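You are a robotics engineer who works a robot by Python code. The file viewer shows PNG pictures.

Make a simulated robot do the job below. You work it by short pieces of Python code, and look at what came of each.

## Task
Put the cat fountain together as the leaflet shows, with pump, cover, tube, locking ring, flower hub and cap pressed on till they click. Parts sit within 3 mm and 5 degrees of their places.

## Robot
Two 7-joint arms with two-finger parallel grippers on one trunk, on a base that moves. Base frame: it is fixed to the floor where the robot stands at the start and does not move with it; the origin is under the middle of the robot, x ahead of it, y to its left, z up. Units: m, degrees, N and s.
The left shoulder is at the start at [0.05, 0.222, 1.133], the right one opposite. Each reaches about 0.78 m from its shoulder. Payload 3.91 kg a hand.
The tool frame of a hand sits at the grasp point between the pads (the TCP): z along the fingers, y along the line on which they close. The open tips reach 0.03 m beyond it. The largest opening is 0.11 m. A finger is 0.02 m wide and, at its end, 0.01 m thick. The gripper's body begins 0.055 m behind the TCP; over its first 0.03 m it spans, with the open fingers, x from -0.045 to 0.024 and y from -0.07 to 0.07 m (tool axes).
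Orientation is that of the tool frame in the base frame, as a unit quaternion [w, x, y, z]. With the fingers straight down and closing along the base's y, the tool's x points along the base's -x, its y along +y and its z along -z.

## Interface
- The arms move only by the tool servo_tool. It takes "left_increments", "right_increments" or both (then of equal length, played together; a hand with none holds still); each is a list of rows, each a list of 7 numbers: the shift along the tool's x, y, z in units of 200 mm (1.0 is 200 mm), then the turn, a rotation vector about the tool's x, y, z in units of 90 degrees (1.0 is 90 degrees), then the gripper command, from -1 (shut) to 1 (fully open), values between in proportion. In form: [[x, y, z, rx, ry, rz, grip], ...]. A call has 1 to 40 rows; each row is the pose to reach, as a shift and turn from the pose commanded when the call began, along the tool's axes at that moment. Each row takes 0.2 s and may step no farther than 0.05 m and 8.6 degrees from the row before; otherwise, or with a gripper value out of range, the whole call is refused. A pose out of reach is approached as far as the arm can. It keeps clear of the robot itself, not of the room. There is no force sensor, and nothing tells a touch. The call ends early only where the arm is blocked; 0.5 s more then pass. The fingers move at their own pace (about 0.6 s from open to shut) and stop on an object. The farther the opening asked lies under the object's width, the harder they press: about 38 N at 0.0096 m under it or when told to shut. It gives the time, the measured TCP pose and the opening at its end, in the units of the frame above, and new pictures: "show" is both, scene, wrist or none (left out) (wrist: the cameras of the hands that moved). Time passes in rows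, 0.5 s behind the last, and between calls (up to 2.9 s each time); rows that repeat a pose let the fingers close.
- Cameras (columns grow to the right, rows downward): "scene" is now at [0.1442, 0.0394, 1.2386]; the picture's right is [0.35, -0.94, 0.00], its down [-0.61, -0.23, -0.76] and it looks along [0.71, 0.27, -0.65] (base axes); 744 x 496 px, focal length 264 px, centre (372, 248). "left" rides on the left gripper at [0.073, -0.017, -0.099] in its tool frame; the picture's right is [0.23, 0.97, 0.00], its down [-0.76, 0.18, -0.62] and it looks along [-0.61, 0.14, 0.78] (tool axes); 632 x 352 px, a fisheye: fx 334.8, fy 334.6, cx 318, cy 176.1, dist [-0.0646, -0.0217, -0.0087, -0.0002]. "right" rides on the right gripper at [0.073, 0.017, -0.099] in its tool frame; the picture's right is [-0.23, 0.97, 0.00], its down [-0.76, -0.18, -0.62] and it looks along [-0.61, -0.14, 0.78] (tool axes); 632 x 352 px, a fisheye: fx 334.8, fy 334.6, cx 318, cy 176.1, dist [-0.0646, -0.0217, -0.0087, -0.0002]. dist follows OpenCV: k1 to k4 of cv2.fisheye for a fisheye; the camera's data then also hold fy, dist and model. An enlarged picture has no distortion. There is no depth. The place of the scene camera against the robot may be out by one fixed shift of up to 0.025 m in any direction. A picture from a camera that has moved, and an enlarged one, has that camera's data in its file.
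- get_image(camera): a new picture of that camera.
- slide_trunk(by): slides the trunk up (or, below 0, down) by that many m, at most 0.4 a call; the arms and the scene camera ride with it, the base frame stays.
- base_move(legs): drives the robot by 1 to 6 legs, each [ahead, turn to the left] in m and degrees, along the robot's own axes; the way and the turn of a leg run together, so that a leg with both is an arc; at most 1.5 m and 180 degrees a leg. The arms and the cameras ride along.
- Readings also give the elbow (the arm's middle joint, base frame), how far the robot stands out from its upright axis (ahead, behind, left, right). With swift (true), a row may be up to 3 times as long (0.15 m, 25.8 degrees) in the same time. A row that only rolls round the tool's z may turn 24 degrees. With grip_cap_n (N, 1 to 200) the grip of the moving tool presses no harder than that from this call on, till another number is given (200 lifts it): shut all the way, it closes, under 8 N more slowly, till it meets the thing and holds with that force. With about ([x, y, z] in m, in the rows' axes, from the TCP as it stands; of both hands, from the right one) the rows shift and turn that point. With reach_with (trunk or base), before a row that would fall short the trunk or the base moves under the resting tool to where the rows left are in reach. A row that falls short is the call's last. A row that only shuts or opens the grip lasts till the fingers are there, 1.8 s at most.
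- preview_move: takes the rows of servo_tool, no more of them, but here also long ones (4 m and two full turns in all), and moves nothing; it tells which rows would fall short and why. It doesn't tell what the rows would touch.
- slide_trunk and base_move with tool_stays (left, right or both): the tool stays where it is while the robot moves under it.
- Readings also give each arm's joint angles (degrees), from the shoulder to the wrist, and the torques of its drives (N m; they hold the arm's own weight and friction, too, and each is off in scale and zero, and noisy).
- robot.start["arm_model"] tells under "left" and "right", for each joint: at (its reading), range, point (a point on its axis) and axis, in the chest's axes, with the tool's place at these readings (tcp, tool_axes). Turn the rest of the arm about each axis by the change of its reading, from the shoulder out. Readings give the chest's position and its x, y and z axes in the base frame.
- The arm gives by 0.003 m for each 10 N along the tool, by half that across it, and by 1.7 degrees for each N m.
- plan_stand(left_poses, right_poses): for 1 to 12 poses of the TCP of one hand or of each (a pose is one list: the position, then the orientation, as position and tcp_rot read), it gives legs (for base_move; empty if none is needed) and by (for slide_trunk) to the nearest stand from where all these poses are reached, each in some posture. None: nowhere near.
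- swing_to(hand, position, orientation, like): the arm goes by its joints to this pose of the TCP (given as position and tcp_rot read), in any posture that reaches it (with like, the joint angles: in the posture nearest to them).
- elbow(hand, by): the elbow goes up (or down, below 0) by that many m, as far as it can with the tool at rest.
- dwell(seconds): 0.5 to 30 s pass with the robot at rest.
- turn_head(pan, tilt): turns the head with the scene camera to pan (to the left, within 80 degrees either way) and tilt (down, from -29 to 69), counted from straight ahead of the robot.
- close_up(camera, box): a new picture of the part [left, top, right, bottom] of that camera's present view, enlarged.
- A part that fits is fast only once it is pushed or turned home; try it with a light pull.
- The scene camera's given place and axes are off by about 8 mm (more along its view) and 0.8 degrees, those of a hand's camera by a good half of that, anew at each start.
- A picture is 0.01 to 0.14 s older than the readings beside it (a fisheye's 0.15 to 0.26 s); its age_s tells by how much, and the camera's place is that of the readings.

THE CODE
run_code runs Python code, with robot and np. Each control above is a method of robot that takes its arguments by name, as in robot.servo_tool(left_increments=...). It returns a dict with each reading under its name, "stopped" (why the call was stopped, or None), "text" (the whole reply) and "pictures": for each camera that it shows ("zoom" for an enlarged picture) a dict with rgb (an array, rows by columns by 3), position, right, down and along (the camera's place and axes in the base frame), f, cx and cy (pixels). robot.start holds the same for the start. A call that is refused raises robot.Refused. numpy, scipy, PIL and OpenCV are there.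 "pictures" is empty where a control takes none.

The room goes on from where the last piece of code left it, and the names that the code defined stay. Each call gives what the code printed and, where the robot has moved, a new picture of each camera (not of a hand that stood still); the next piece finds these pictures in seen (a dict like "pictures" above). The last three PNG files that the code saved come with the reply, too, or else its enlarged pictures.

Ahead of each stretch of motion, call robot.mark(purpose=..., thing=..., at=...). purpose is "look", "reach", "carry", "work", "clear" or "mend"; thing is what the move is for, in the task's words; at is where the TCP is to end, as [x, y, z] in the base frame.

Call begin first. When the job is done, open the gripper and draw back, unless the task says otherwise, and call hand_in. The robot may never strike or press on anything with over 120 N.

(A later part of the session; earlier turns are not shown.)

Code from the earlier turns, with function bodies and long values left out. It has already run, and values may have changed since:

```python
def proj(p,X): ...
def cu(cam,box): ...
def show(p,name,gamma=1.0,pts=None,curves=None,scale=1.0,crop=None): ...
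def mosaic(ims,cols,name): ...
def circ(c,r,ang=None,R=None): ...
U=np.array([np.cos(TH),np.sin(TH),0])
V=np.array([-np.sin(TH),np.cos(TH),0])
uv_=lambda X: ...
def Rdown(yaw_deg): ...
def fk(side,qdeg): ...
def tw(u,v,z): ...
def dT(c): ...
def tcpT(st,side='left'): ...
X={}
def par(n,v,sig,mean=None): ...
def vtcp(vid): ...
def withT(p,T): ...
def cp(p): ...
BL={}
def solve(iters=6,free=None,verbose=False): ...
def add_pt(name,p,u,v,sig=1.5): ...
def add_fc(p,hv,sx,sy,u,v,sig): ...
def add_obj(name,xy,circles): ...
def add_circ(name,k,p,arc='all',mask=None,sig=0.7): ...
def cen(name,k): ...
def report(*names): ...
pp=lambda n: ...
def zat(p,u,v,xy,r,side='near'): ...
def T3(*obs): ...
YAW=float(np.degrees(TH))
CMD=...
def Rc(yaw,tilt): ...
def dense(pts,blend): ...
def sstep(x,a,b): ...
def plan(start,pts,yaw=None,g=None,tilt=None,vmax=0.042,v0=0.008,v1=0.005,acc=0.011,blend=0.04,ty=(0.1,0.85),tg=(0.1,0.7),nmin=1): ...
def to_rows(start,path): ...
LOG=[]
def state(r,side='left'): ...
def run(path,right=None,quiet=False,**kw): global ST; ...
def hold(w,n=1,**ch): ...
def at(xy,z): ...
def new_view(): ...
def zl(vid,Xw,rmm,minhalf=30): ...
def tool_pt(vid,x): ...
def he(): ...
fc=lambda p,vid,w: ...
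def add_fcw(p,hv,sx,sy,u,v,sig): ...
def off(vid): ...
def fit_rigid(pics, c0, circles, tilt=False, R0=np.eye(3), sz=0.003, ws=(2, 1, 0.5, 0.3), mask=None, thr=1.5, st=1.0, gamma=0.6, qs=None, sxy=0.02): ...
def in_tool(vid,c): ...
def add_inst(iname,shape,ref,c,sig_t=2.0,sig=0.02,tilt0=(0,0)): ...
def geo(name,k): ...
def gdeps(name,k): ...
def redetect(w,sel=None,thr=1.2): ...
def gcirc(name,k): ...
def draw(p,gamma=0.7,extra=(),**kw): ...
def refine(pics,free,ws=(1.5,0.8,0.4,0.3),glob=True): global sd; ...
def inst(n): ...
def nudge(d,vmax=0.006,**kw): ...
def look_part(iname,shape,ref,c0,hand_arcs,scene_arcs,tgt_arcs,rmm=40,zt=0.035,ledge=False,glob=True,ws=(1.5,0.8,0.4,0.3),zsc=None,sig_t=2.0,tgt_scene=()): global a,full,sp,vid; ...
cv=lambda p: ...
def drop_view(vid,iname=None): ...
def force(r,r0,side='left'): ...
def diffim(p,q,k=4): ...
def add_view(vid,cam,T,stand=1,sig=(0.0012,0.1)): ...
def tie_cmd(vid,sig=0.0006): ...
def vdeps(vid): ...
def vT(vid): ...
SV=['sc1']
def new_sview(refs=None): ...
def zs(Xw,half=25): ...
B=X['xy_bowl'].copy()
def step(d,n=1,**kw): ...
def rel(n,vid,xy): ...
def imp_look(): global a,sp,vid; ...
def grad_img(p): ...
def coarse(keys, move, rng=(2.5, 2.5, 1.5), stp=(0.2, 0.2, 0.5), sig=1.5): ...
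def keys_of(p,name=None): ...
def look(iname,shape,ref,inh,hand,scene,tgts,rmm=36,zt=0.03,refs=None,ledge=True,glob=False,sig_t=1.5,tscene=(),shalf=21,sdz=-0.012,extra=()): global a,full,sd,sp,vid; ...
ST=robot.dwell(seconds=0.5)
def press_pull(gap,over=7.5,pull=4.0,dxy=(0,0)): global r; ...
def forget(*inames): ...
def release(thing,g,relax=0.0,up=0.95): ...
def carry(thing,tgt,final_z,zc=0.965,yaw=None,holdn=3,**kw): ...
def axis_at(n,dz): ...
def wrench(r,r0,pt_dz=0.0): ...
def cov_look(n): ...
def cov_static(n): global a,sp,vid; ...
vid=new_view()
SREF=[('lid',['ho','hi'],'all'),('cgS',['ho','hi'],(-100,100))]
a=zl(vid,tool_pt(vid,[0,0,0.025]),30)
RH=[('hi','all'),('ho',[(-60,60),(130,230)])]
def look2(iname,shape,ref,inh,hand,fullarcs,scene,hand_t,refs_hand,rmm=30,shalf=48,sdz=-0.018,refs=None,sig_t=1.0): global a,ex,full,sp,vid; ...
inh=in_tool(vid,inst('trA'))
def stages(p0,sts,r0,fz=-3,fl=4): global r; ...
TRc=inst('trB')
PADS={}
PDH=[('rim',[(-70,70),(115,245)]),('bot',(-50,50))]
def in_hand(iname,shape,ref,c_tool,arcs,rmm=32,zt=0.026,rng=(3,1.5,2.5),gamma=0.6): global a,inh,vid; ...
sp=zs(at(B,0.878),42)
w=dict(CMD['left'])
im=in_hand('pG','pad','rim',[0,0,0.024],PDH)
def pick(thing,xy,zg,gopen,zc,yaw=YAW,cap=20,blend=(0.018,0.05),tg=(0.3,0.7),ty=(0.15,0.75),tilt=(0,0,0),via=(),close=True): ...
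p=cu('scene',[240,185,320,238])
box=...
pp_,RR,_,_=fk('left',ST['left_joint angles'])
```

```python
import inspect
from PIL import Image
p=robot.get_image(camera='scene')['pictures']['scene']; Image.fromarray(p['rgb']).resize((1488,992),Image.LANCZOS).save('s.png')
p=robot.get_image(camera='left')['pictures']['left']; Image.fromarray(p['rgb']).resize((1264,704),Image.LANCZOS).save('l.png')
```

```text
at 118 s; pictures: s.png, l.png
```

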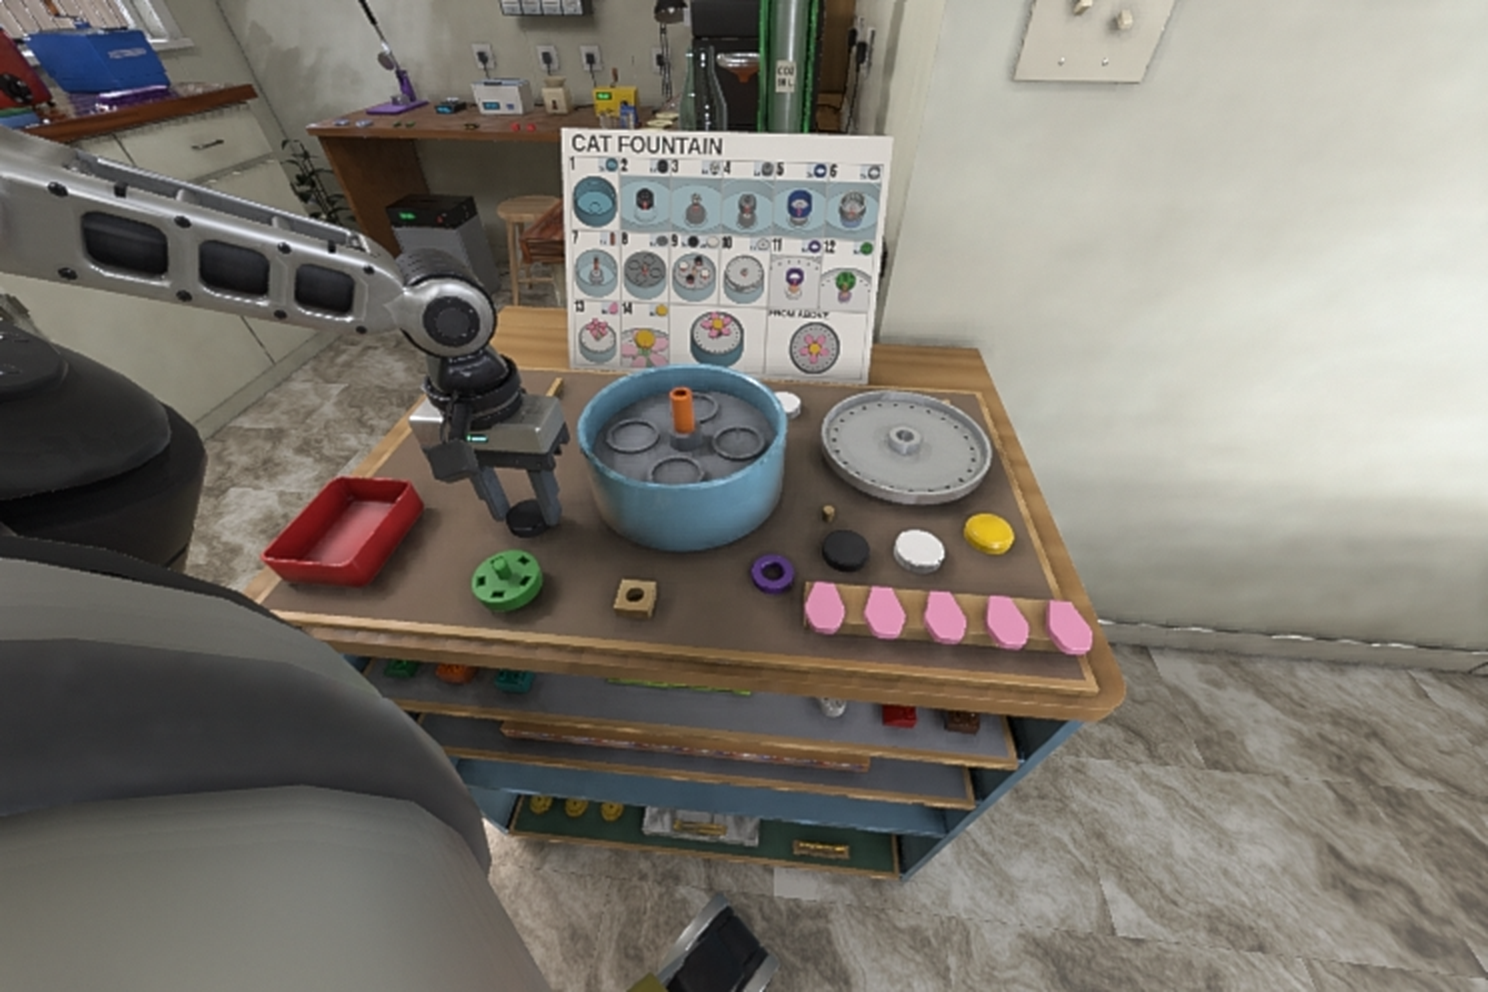

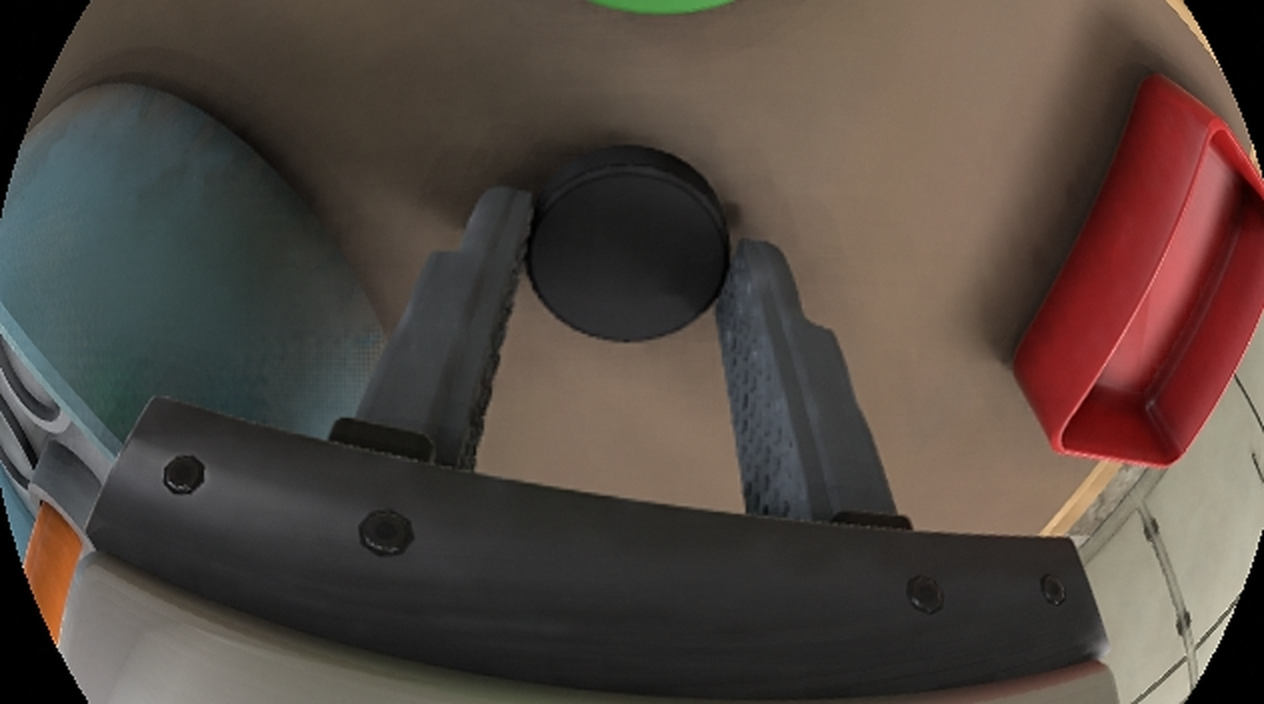

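```python
p1=cu('scene',[330,115,395,158]); p2=cu('scene',[380,115,445,158]); p3=cu('scene',[280,147,345,190]); p4=cu('scene',[375,150,440,193])
mosaic([show(p,None,0.9) for p in (p1,p2,p3,p4)],2,'a.png')
print(PDH, PADS.keys(), RH)
print({k:X[k] for k in X if k.startswith('pad.') or k.startswith('rg.') or k.startswith('lid.') or k.startswith('hub.') or k.startswith('i_')})
print(SREF)
```

```text
[('rim', [(-70, 70), (115, 245)]), ('bot', (-50, 50))] dict_keys(['padL', 'padR', 'white', 'pad2']) [('hi', 'all'), ('ho', [(-60, 60), (130, 230)])]
{'hub.top': array([0.0279, 0.8325]), 'lid.ho': array([0.0169, 0.837 ]), 'lid.hi': array([0.0105, 0.837 ]), 'i_pumpA': array([ 0.6256,  0.2546,  0.8584, -0.0039,  0.0019]), 'i_pumpB': array([ 0.6258,  0.254 ,  0.8511, -0.005 ,  0.0016]), 'i_pumpS': array([ 0.6265,  0.2546,  0.8443, -0.0003, -0.    ]), 'i_covS': array([ 0.6264,  0.2544,  0.8595, -0.0004,  0.001 ]), 'i_spS': array([ 0.6255,  0.254 ,  0.8503, -0.0001,  0.    ]), 'i_cgS': array([ 0.626 ,  0.2541,  0.8544, -0.0001, -0.0002]), 'i_tuS': array([ 0.6261,  0.2544,  0.9266, -0.0017, -0.0004]), 'pad.rim': array([0.0219, 0.8234]), 'pad.bot': array([0.0219, 0.8121]), 'rg.hi': array([0.0224, 0.829 ]), 'rg.ho': array([0.0264, 0.829 ]), 'i_rgF': array([ 0.5755,  0.2342,  0.8738,  0.    , -0.    ]), 'i_rgBk': array([ 0.6758,  0.2733,  0.8738,  0.    , -0.0001]), 'i_rgL': array([ 0.606 ,  0.3039,  0.8738,  0.    , -0.    ]), 'i_rgR': array([ 0.6453,  0.2036,  0.8738, -0.    , -0.0001])}
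[('lid', ['ho', 'hi'], 'all'), ('cgS', ['ho', 'hi'], (-100, 100))]
at 118 s; pictures: a.png
```

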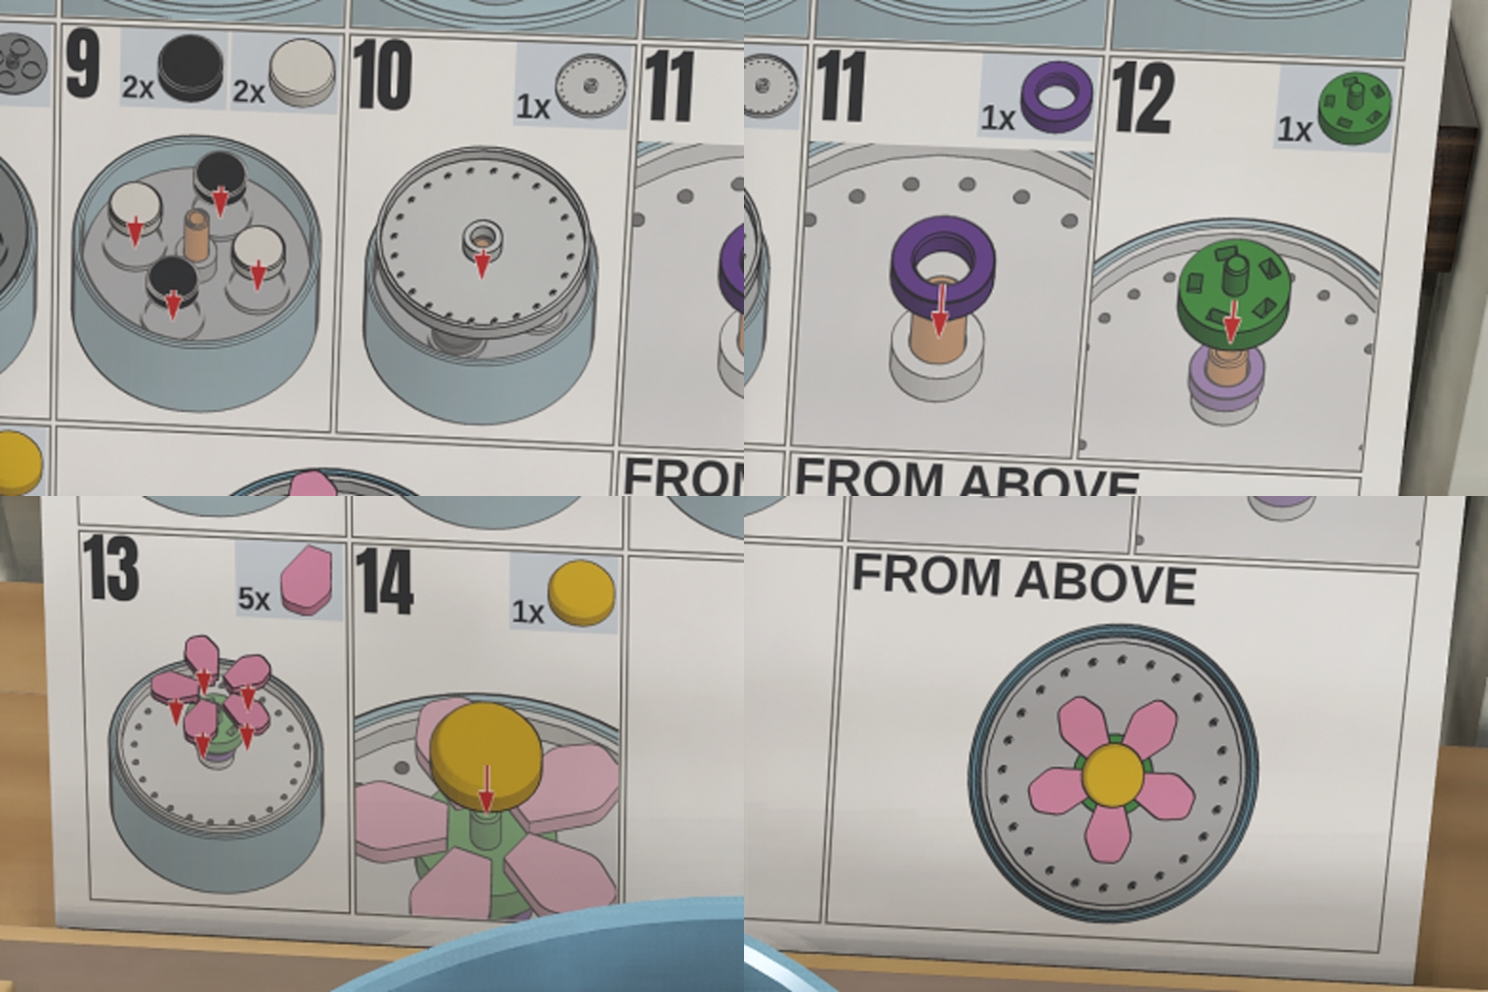

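```python
p0=CMD['left']['p'].copy()
robot.mark(purpose='mend',thing='black filter pad',at=[float(p0[0]),float(p0[1]),float(p0[2]-0.0035)])
w=dict(CMD['left'],g=0.052)
path=[w,dict(w,p=p0-[0,0,0.002]),dict(w,p=p0-[0,0,0.0035])]
r=run(path+hold(path[-1],2))
im=in_hand('pd','pad','rim',[0,0,0.024],PDH); Image.fromarray(im).save('a.png')
```

```text
t 119.5 stopped None | pos [0.5013 0.3668 0.8447] meas-cmd mm [-0.69 -0.01  1.5 ] rot [-0.04  0.23  0.16] w 0.0518 q [51.5, 108.4, -82.1, 119.3, 85.9, -59.4, 51.2] chest z 1.1349
(array([1.4, 0.1, 1.5]), 0.92)
{('pd', 'rim', 'L48'): (46, 0.44), ('pd', 'bot', 'L48'): (22, 0.26)}
in hand [-1.1569 -0.3543 22.5102] tilt [-0.4865 -0.1486]
at 120 s; pictures: scene, left, a.png
```

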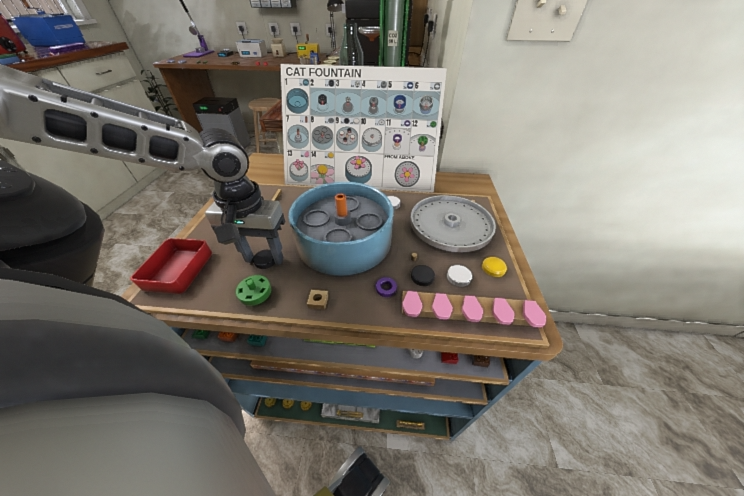

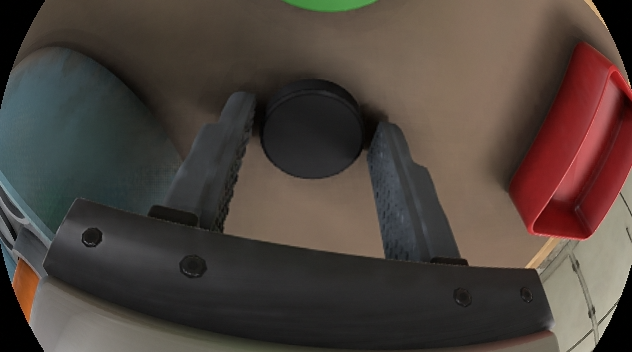

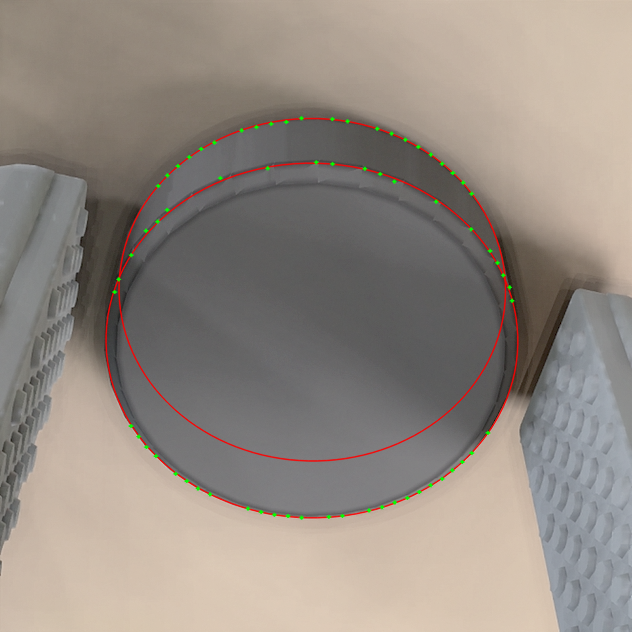

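```python
r=run(hold(CMD['left'],1,g=0.0),grip_cap_n=20)
def ring_target(name,inh,yaw,gap=0.003):
    R=Rdown(yaw); c=inst(name); t=c-R@np.array([inh[0],inh[1],0]); t[2]=c[2]+gap+inh[2]+0.0129; return t
print(Rdown(YAW))
inh=np.array([inh[0],0.0,inh[2]])
if 0.040<r['left_width']<0.045:
    tgt=ring_target('rgBk',inh,YAW); print(tgt)
    r=carry('black filter pad',tgt,tgt[2]-0.008,zc=0.975,blend=[0.05,0.035])
```

```text
t 120.3 stopped None | pos [0.5013 0.3668 0.8446] meas-cmd mm [-0.69 -0.01  1.4 ] rot [-0.04  0.23  0.16] w 0.0428 q [51.5, 108.4, -82.1, 119.3, 85.8, -59.4, 51.2] chest z 1.1349
[[-0.9319 -0.3627  0.    ]
 [-0.3627  0.9319  0.    ]
 [ 0.      0.     -1.    ]]
[0.6748 0.2729 0.9122]
t 123.6 stopped None | pos [0.6736 0.2722 0.9112] meas-cmd mm [-1.15 -0.7  -1.01] rot [-0.04  0.23  0.16] w 0.0428 q [57.7, 71.4, -55.5, 91.3, 80.2, -93.9, 54.9] chest z 1.1359
at 124 s; pictures: scene, left
```

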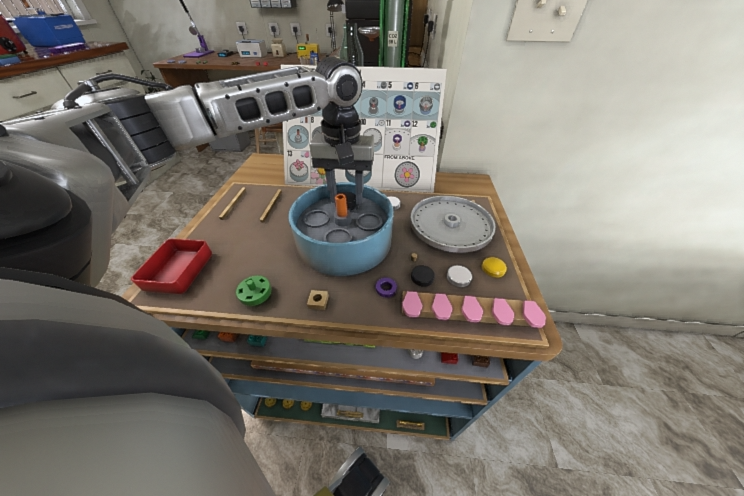

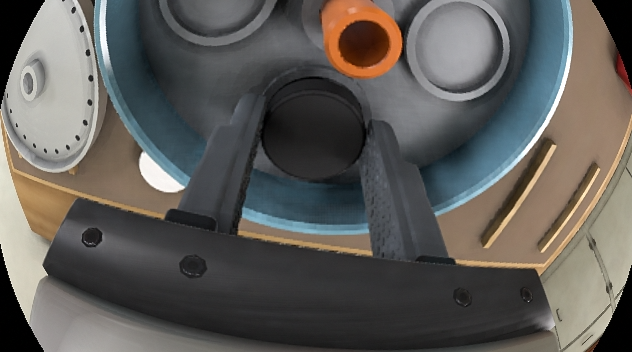

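```python
def look_pad(ring,inh0,others,arc=(-60,60),tube=True):
    global vid,a,inh,ex
    vid=new_view(); a=zl(vid,tool_pt(vid,[0,0,0.03]),34); ex=[]
    add_circ(ring,'hi',a,arc); add_circ(ring,'ho',a,arc)
    for n,ks,rm,ar in others:
        p=zl(vid,geo(n,ks[0])[0],rm); ex.append(p)
        for k in ks: add_circ(n,k,p,ar)
    keys=keys_of(a)+[k for p in ex for k in keys_of(p)]
    print('coarse view',coarse(keys,vid,rng=(2.5,2.5,3)))
    add_inst('pd','pad','rim',tool_pt(vid,inh0),0.7)
    for k,ar in PDH: add_circ('pd',k,a,ar)
    print('coarse part',coarse(keys_of(a,'pd'),'pd',rng=(0.6,0.6,0.6),stp=(0.1,0.1,0.2),sig=0.5))
    refine([a]+ex,['v_'+vid,'i_pd'],ws=(0.5,0.4,0.3),glob=False)
    rel('pd',vid,inst(ring)); d=(inst('pd')-inst(ring))*1000; d[2]-=12.9; print('offset, gap to ring top',d)
    inh=in_tool(vid,inst('pd'))
    mosaic([draw(a,0.5)]+[draw(p) for p in ex],2,'a.png'); forget('pd'); return d
d=look_pad('rgBk',inh,[('rgL',['hi','ho'],32,'all'),('tuS',['hi'],14,'all')])
```

```text
coarse view (array([-0.5,  0.1, -1. ]), 0.95)
coarse part (array([ 0.1, -0.4,  0. ]), 0.96)
{('rgBk', 'hi', 'L49'): (25, 0.47), ('rgBk', 'ho', 'L49'): (27, 0.47), ('rgL', 'hi', 'L49'): (74, 0.3), ('rgL', 'ho', 'L49'): (75, 0.36), ('tuS', 'hi', 'L49'): (82, 1.56), ('pd', 'rim', 'L49'): (44, 0.45), ('pd', 'bot', 'L49'): (23, 0.48)}
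pd [0.6752 0.2725 0.8891] tilt [ 0.0609 -0.6927] off target mm [-0.6522 -0.8175] in tool [-1.3149 -0.1629 23.021 ] true-cmd [-0.7263 -0.7355 -0.0941] true-read [ 0.4239 -0.037   0.9178]
offset, gap to ring top [-0.6522 -0.8175  2.3883]
at 124 s; pictures: a.png
```

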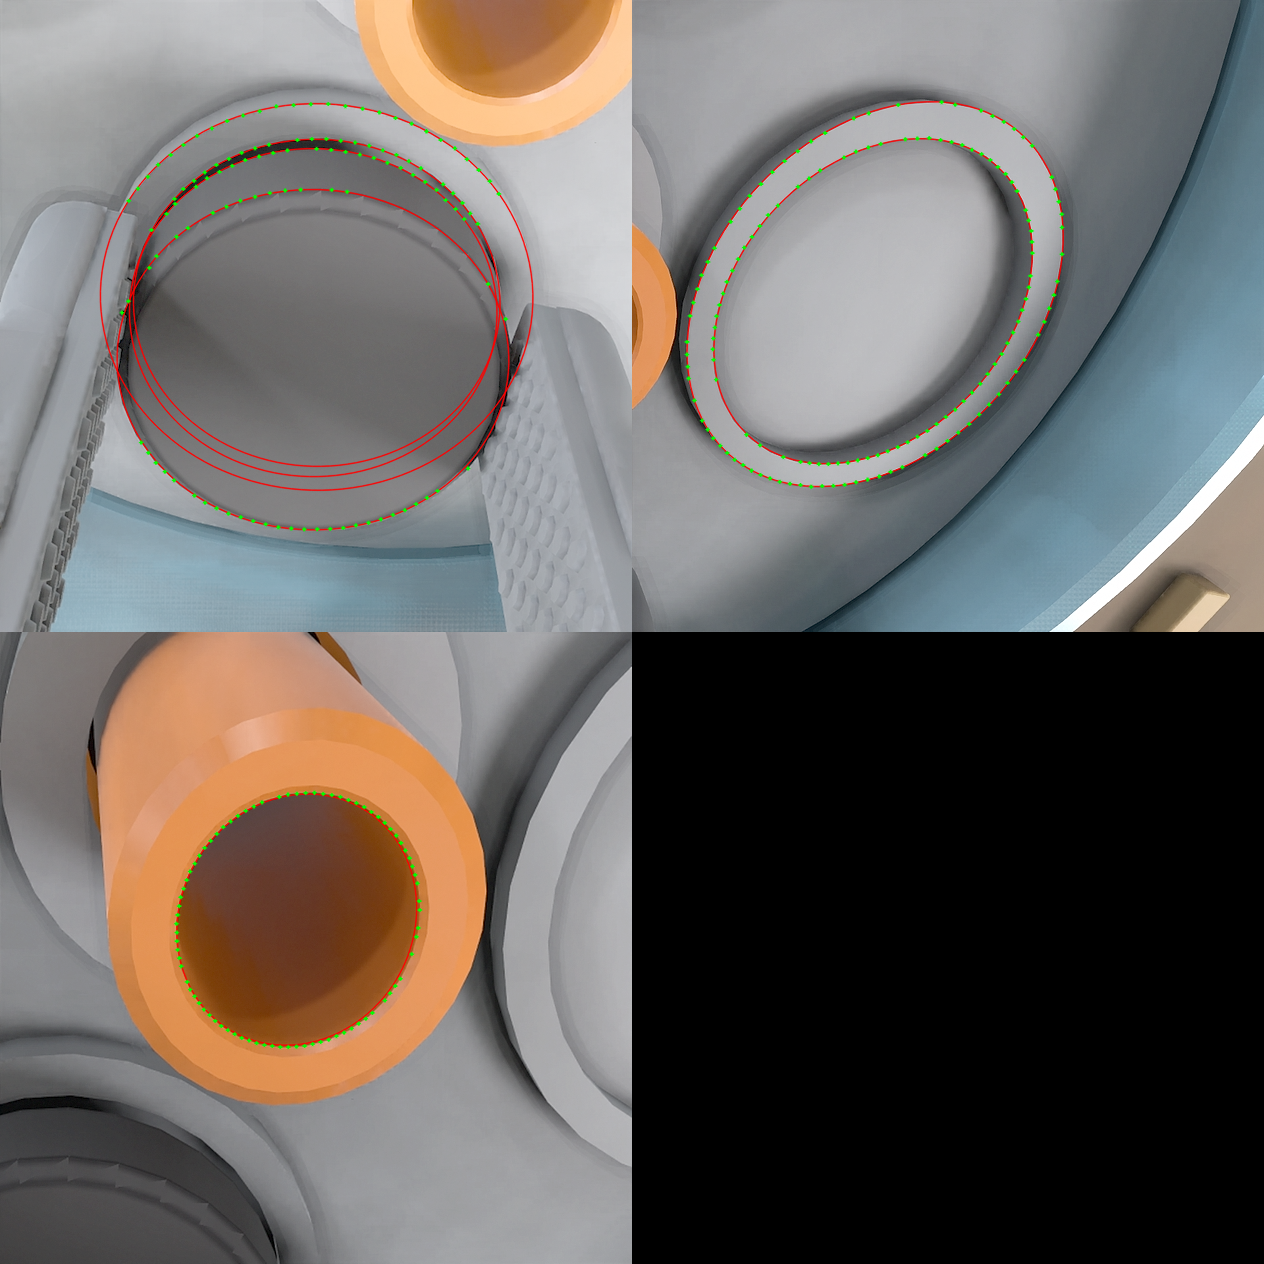

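```python
def lower_in(d,depth,gain=0.8):
    global r
    r0=ST; w=dict(CMD['left']); p0=w['p']+np.array([-d[0]*gain,-d[1]*gain,0])/1000; tot=d[2]+depth
    zs_=[min(0.8,d[2]*0.4),d[2]*0.9]+list(np.linspace(d[2]*0.9,tot,4)[1:])+[tot]*2
    r=run([dict(w,p=p0-[0,0,z/1000]) for z in zs_]); print('force',force(r,r0),'sank',(r0['left_position'][2]-r['left_position'][2])*1000)
lower_in(d,4.7)
d=look_pad('rgBk',inh,[('rgL',['hi','ho'],32,'all')])
```

```text
t 125.1 stopped None | pos [0.6756 0.2724 0.9051] meas-cmd mm [ 0.33 -1.15 -0.02] rot [-0.04  0.23  0.16] w 0.0428 q [57.0, 71.2, -55.7, 90.9, 79.9, -93.0, 54.6] chest z 1.1359
force [ 0.2 -0.4 -1.2] sank 6.099999999999994
coarse view (array([ 0.7, -0.7, -1. ]), 0.98)
coarse part (array([0.2, 0.3, 0. ]), 0.98)
{('rgBk', 'hi', 'L50'): (26, 0.48), ('rgBk', 'ho', 'L50'): (28, 0.61), ('rgL', 'hi', 'L50'): (75, 0.41), ('rgL', 'ho', 'L50'): (84, 0.28), ('pd', 'rim', 'L50'): (46, 0.54), ('pd', 'bot', 'L50'): (24, 0.38)}
pd [0.6755 0.2731 0.885 ] tilt [-1.0368  0.89  ] off target mm [-0.3778 -0.2661] in tool [-0.6471 -0.1435 21.3819] true-cmd [-0.401  -0.5984  1.2175] true-read [-0.7291  0.5542  1.2411]
offset, gap to ring top [-0.3778 -0.2661 -1.7447]
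at 125 s; pictures: scene, left, a.png
```

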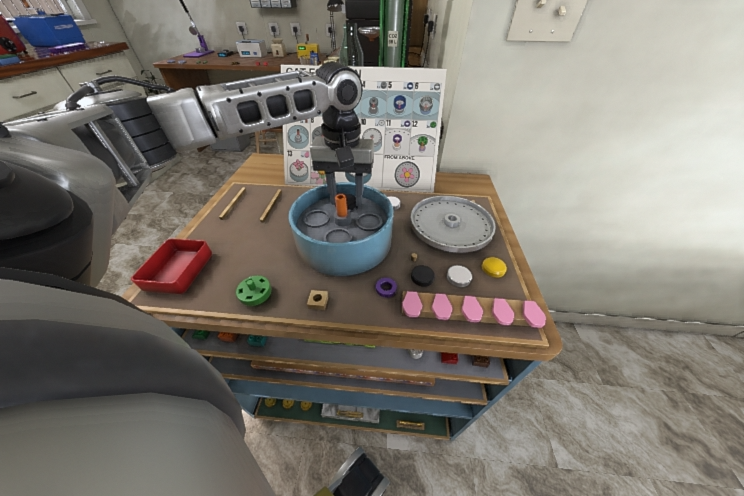

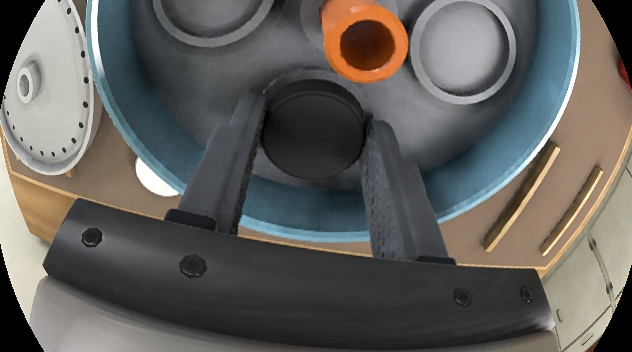

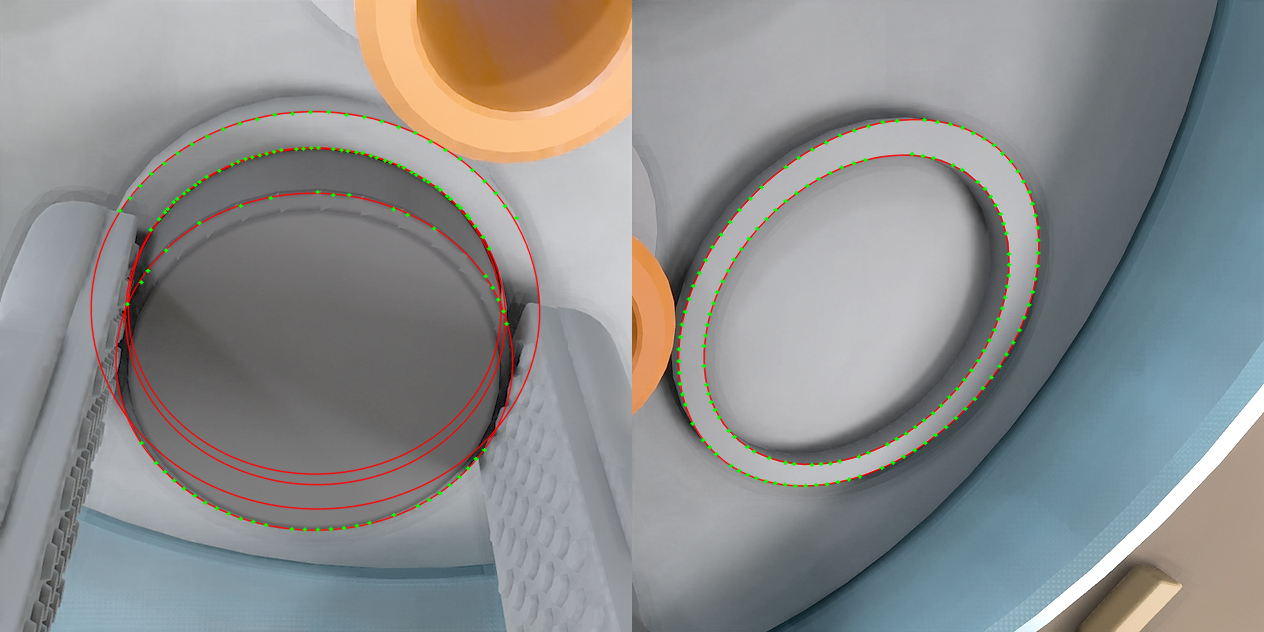

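```python
sv,pics=new_sview()
c0=at(PADS['pad2']['x'][:2],0.8234)
b=zl(vid,c0,35); s=zs(c0,12)
add_inst('p2','pad','rim',c0,0.01,sig=[0.01,0.01,0.0004])
Image.fromarray(np.zeros((2,2,3),np.uint8))
mosaic([show(b,None,1.5,curves=[proj(cp(b),gcirc('p2','rim')),proj(cp(b),gcirc('p2','bot'))]),show(s,None,1.3,curves=[proj(cp(s),gcirc('p2','rim')),proj(cp(s),gcirc('p2','bot'))])],2,'a.png')
print(c0)
```

```text
[0.7957 0.2164 0.8234]
at 125 s; pictures: a.png
```

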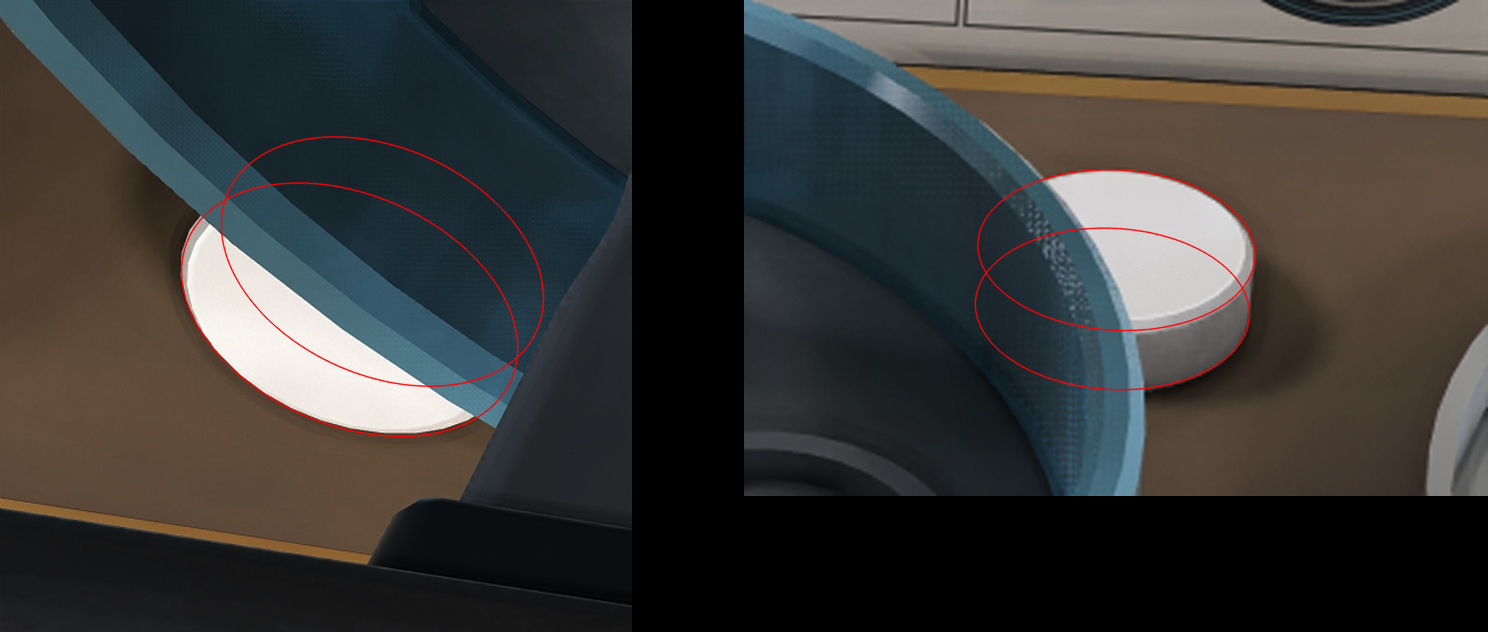

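```python
forget('p2')
release('black filter pad',0.052,relax=1.2)
r=pick('white filter pad',c0[:2],0.846,0.060,0.948,blend=(0.02,0.035),close=False)
im=in_hand('pd','pad','rim',[0,0,0.0235],PDH,gamma=1.3); Image.fromarray(im).save('a.png')
```

```text
t 128.7 stopped None | pos [0.7954 0.2155 0.8483] meas-cmd mm [-0.26 -0.95  2.3 ] rot [-0.02  0.11  0.16] w 0.0598 q [67.9, 40.4, -60.8, 45.0, 68.1, -88.2, 39.0] chest z 1.1355
(array([1. , 0.5, 0. ]), 0.99)
{('pd', 'rim', 'L51'): (58, 0.25), ('pd', 'bot', 'L51'): (23, 0.33)}
in hand [-1.3413  0.1567 23.8412] tilt [ 0.0139 -0.398 ]
at 129 s; pictures: scene, left, a.png
```

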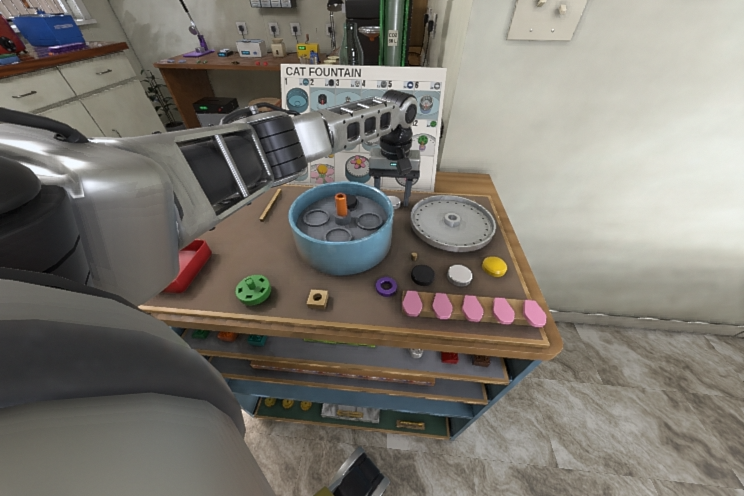

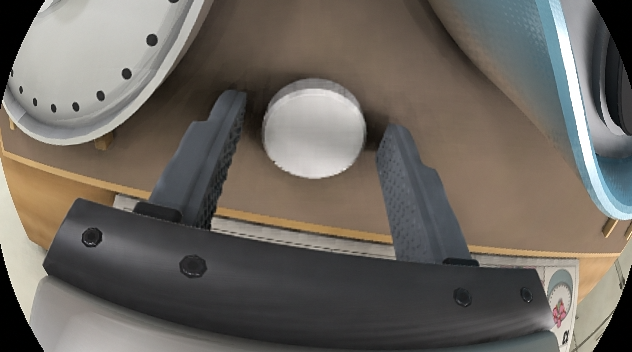

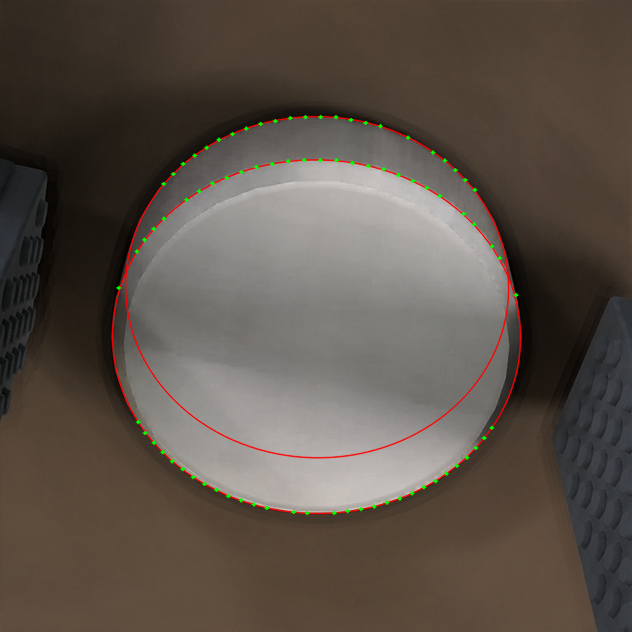

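```python
LIDP=[]
full=robot.get_image(camera='left')['pictures']['left']; full.update(cam='left',vid=vid); LIDP.append(full)
p=cu('left',[0,0,220,160]); p['vid']=vid; LIDP.append(p)
r=run(hold(CMD['left'],1,g=0.0),grip_cap_n=20)
inh=np.array([inh[0],0.0,inh[2]])
if 0.040<r['left_width']<0.045:
    tgt=ring_target('rgL',inh,YAW-60); print(tgt)
    r=carry('white filter pad',tgt,tgt[2]-0.008,zc=0.975,yaw=YAW-60,blend=[0.035,0.03])
    d=look_pad('rgL',inh,[('tuS',['hi'],14,'all')])
```

```text
t 130.3 stopped None | pos [0.7954 0.2156 0.8483] meas-cmd mm [-0.26 -0.85  2.3 ] rot [-0.02  0.11  0.16] w 0.0425 q [67.9, 40.4, -60.8, 45.0, 68.1, -88.2, 39.0] chest z 1.1355
[0.6049 0.3047 0.9135]
t 134.4 stopped None | pos [0.6037 0.3051 0.9138] meas-cmd mm [-1.23  0.36  0.26] rot [0.08 0.22 0.05] w 0.0425 q [53.3, 88.6, -58.7, 107.3, 87.6, -85.2, -3.2] chest z 1.1359
coarse view (array([-0.9,  1.3,  0. ]), 0.42)
coarse part (array([-0.1, -0.1,  0.2]), 0.98)
{('rgL', 'hi', 'L52'): (28, 0.36), ('rgL', 'ho', 'L52'): (21, 0.66), ('tuS', 'hi', 'L52'): (0, None), ('pd', 'rim', 'L52'): (59, 0.25), ('pd', 'bot', 'L52'): (20, 0.28)}
pd [0.605  0.3032 0.8911] tilt [-0.3131 -0.0357] off target mm [-0.9621 -0.6834] in tool [-1.1781 -0.127  23.5603] true-cmd [-0.6701 -0.7165  1.1433] true-read [ 0.5622 -1.0728  0.8821]
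offset, gap to ring top [-0.9621 -0.6834  4.4203]
at 134 s; pictures: scene, left, a.png
```

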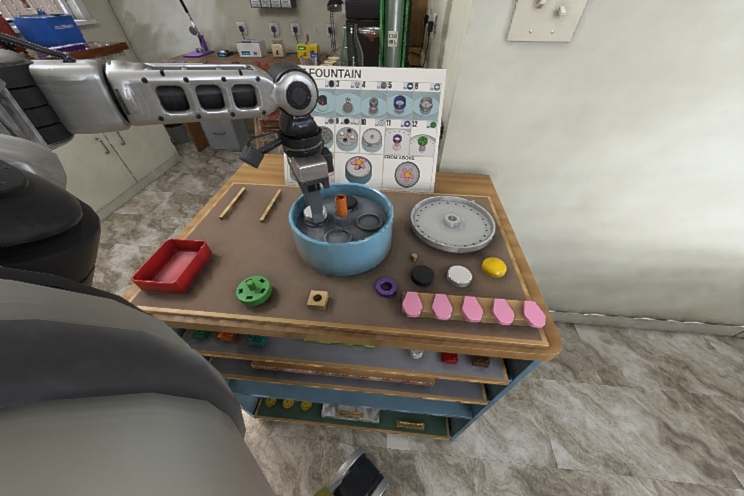

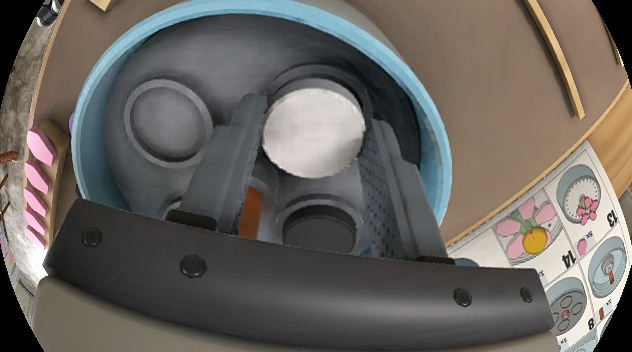

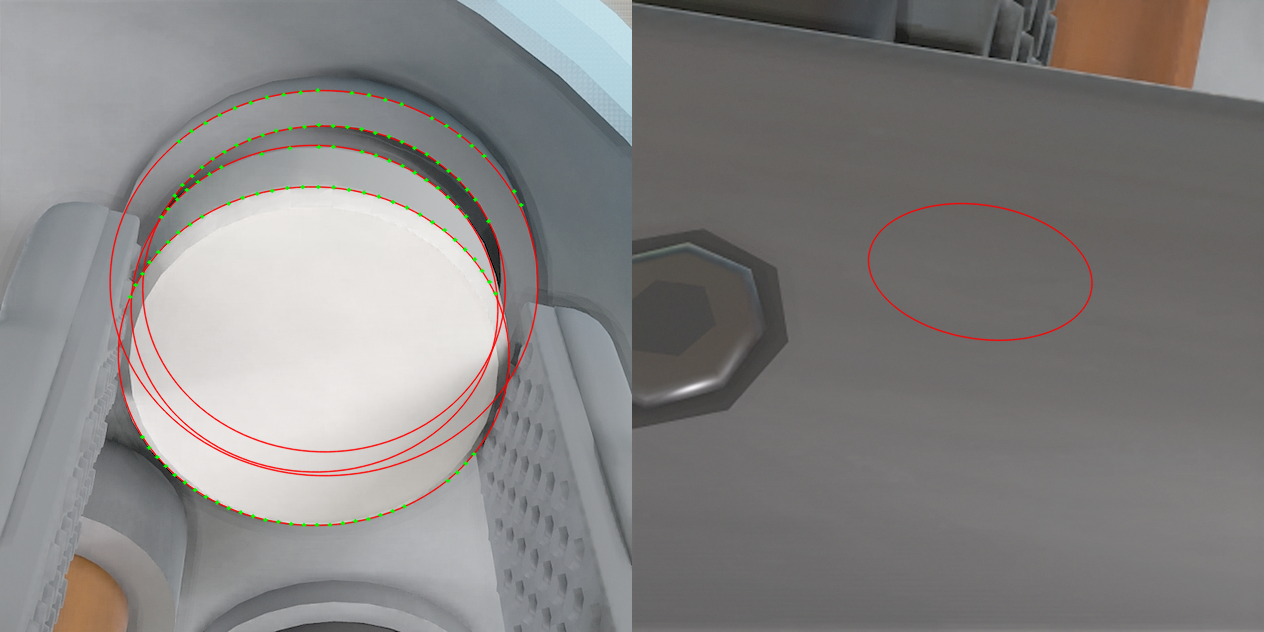

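```python
drop_view(vid)
d=look_pad('rgL',inh,[('rgF',['hi','ho'],32,'all')])
```

```text
coarse view (array([-0.7,  0.9, -1. ]), 0.95)
coarse part (array([ 0.1, -0.1, -0.2]), 0.99)
{('rgL', 'hi', 'L53'): (24, 0.42), ('rgL', 'ho', 'L53'): (16, 0.67), ('rgF', 'hi', 'L53'): (74, 0.32), ('rgF', 'ho', 'L53'): (70, 0.38), ('pd', 'rim', 'L53'): (57, 0.21), ('pd', 'bot', 'L53'): (17, 0.19)}
pd [0.6051 0.3032 0.8908] tilt [-0.3709 -0.0448] off target mm [-0.8449 -0.6827] in tool [-1.1856 -0.1202 23.5798] true-cmd [-0.5756 -0.714   0.8597] true-read [ 0.6567 -1.0703  0.5985]
offset, gap to ring top [-0.8449 -0.6827  4.1176]
at 134 s; pictures: a.png
```

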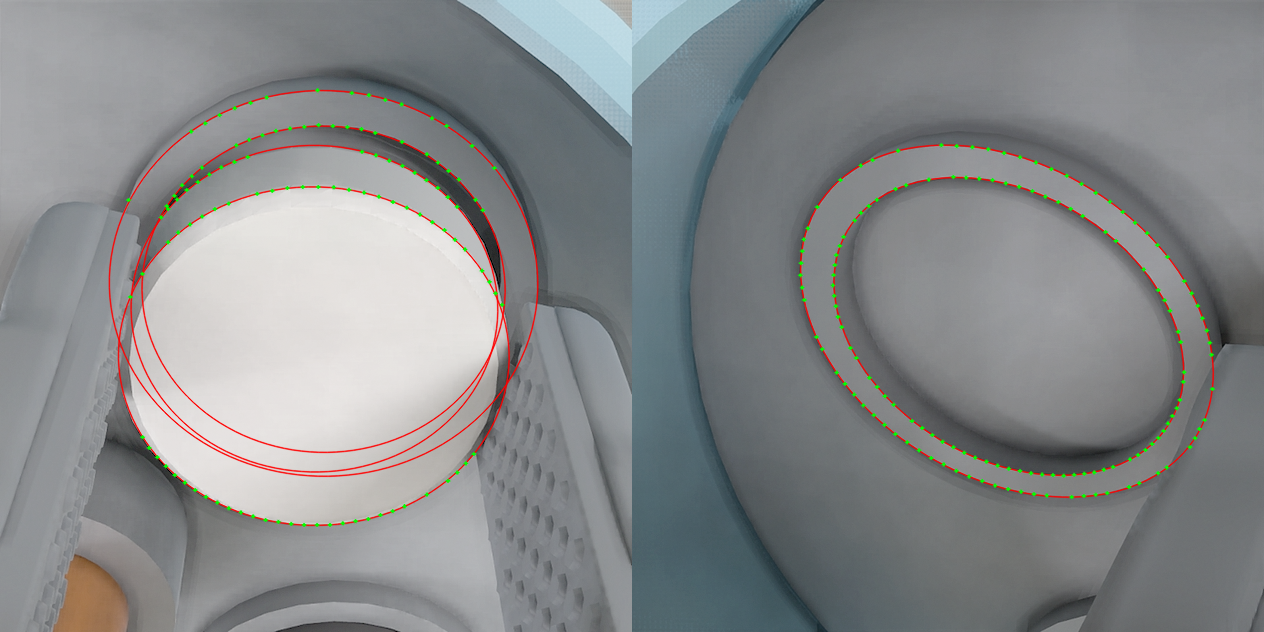

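```python
def check_pad(ring,inh,others,arc=(-60,60)):
    global vid,a,ex
    vid=new_view(); a=zl(vid,tool_pt(vid,[0,0,0.03]),34); ex=[]
    add_circ(ring,'hi',a,arc); add_circ(ring,'ho',a,arc)
    for n,ks,rm,ar in others:
        p=zl(vid,geo(n,ks[0])[0],rm); ex.append(p)
        for k in ks: add_circ(n,k,p,ar)
    keys=keys_of(a)+[k for p in ex for k in keys_of(p)]
    print('coarse view',coarse(keys,vid,rng=(2.5,2.5,3)))
    refine([a]+ex,['v_'+vid],ws=(0.5,0.4,0.3),glob=False)
    c=tool_pt(vid,inh); d=(c-inst(ring))*1000; d[2]-=12.9; print('offset, bottom against ring top',d,'true-cmd',off(vid)*1000)
    add_inst('pd','pad','rim',c,0.7)
    mosaic([draw(a,0.5,extra=[gcirc('pd','rim')])]+[draw(p) for p in ex],2,'a.png'); forget('pd'); return d
lower_in(d,5.0,gain=0.9)
d=check_pad('rgL',inh,[('rgF',['hi','ho'],32,'all')])
```

```text
t 135.9 stopped None | pos [0.6074 0.3047 0.9049] meas-cmd mm [ 1.71 -0.66  0.48] rot [0.15 0.07 0.05] w 0.0425 q [52.3, 88.0, -59.4, 106.5, 86.9, -83.6, -3.4] chest z 1.1359
force [-0.2  0.2 -0. ] sank 8.899999999999908
coarse view (array([1.3, 0.1, 0. ]), 0.97)
{('rgL', 'hi', 'L54'): (24, 0.49), ('rgL', 'ho', 'L54'): (20, 0.79), ('rgF', 'hi', 'L54'): (77, 0.35), ('rgF', 'ho', 'L54'): (81, 0.39)}
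offset, bottom against ring top [ 0.8949 -0.1587 -5.7189] true-cmd [ 0.3487 -0.8328  0.1399]
at 136 s; pictures: scene, left, a.png
```

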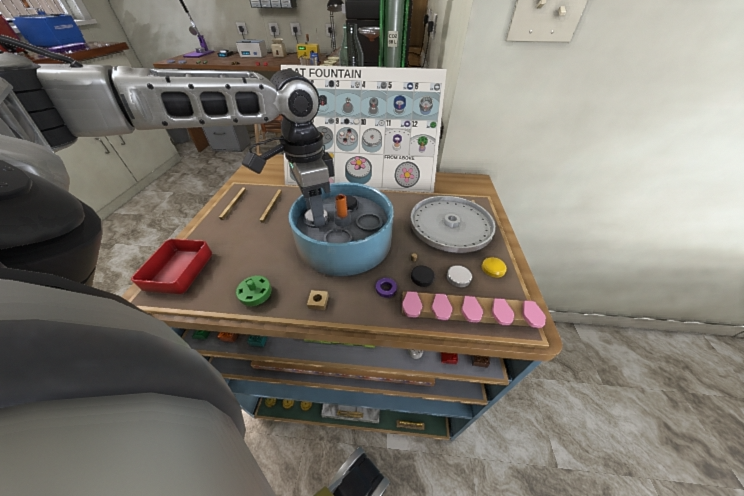

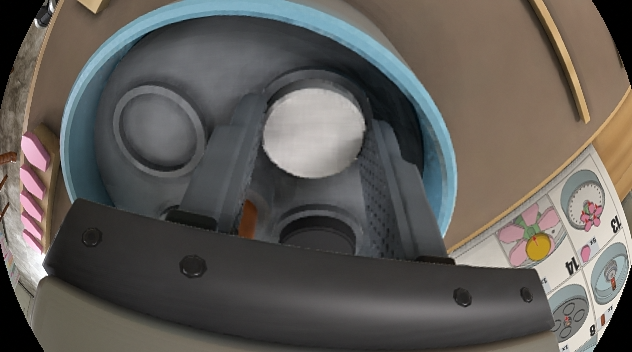

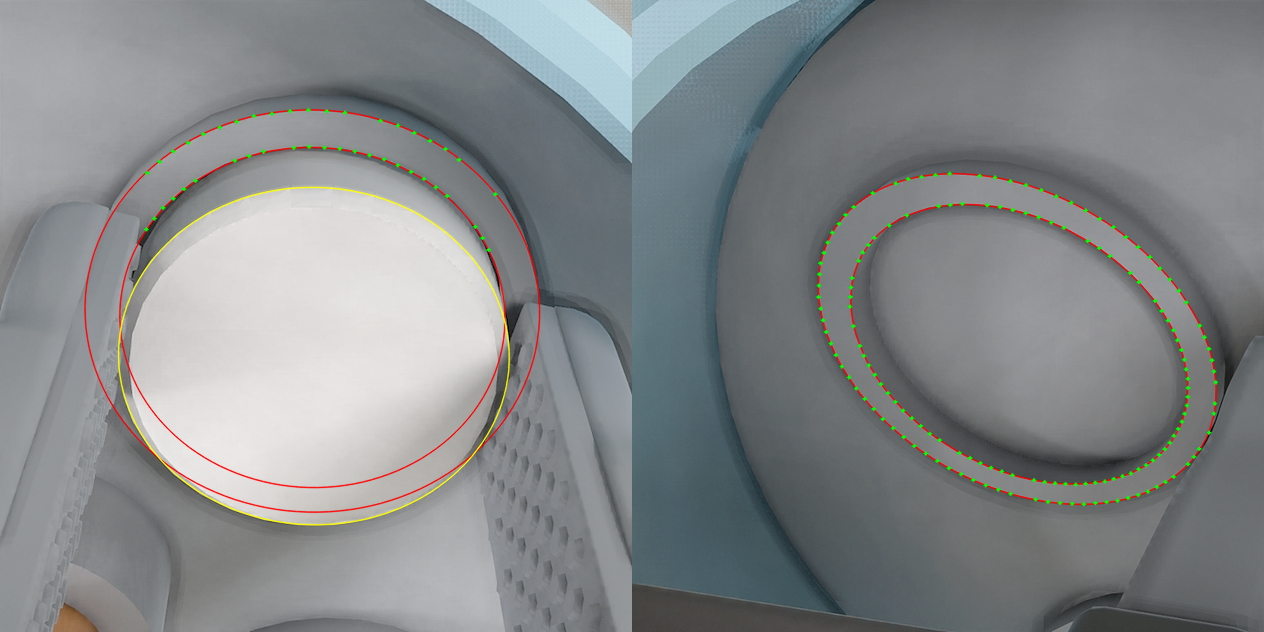

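```python
sv,pics=new_sview()
s1=zs(tw(0.55,-0.17,0.825),42); s2=zs(tw(0.55,-0.29,0.825),42)
def grid(p,us,vs,z):
    cv=[]
    for u in us: cv.append((proj(cp(p),np.array([tw(u,v,z) for v in (vs[0],vs[-1])])),(255,255,0)))
    for v in vs: cv.append((proj(cp(p),np.array([tw(u,v,z) for u in (us[0],us[-1])])),(0,255,255)))
    return cv
mosaic([show(s,None,0.9,curves=grid(s,np.arange(0.48,0.621,0.02),np.arange(-0.38,-0.099,0.02),0.83)) for s in (s1,s2)],1,'a.png')
print(uv_(at(PADS['white']['x'][:2],0.82)),uv_(at(PADS['padR']['x'][:2],0.82)),uv_(X['p_cap']),uv_(X['p_ring']))
```

```text
[ 0.5948 -0.2253] [ 0.5889 -0.156 ] [ 0.6229 -0.2948] [ 0.5564 -0.0882]
at 136 s; pictures: a.png
```

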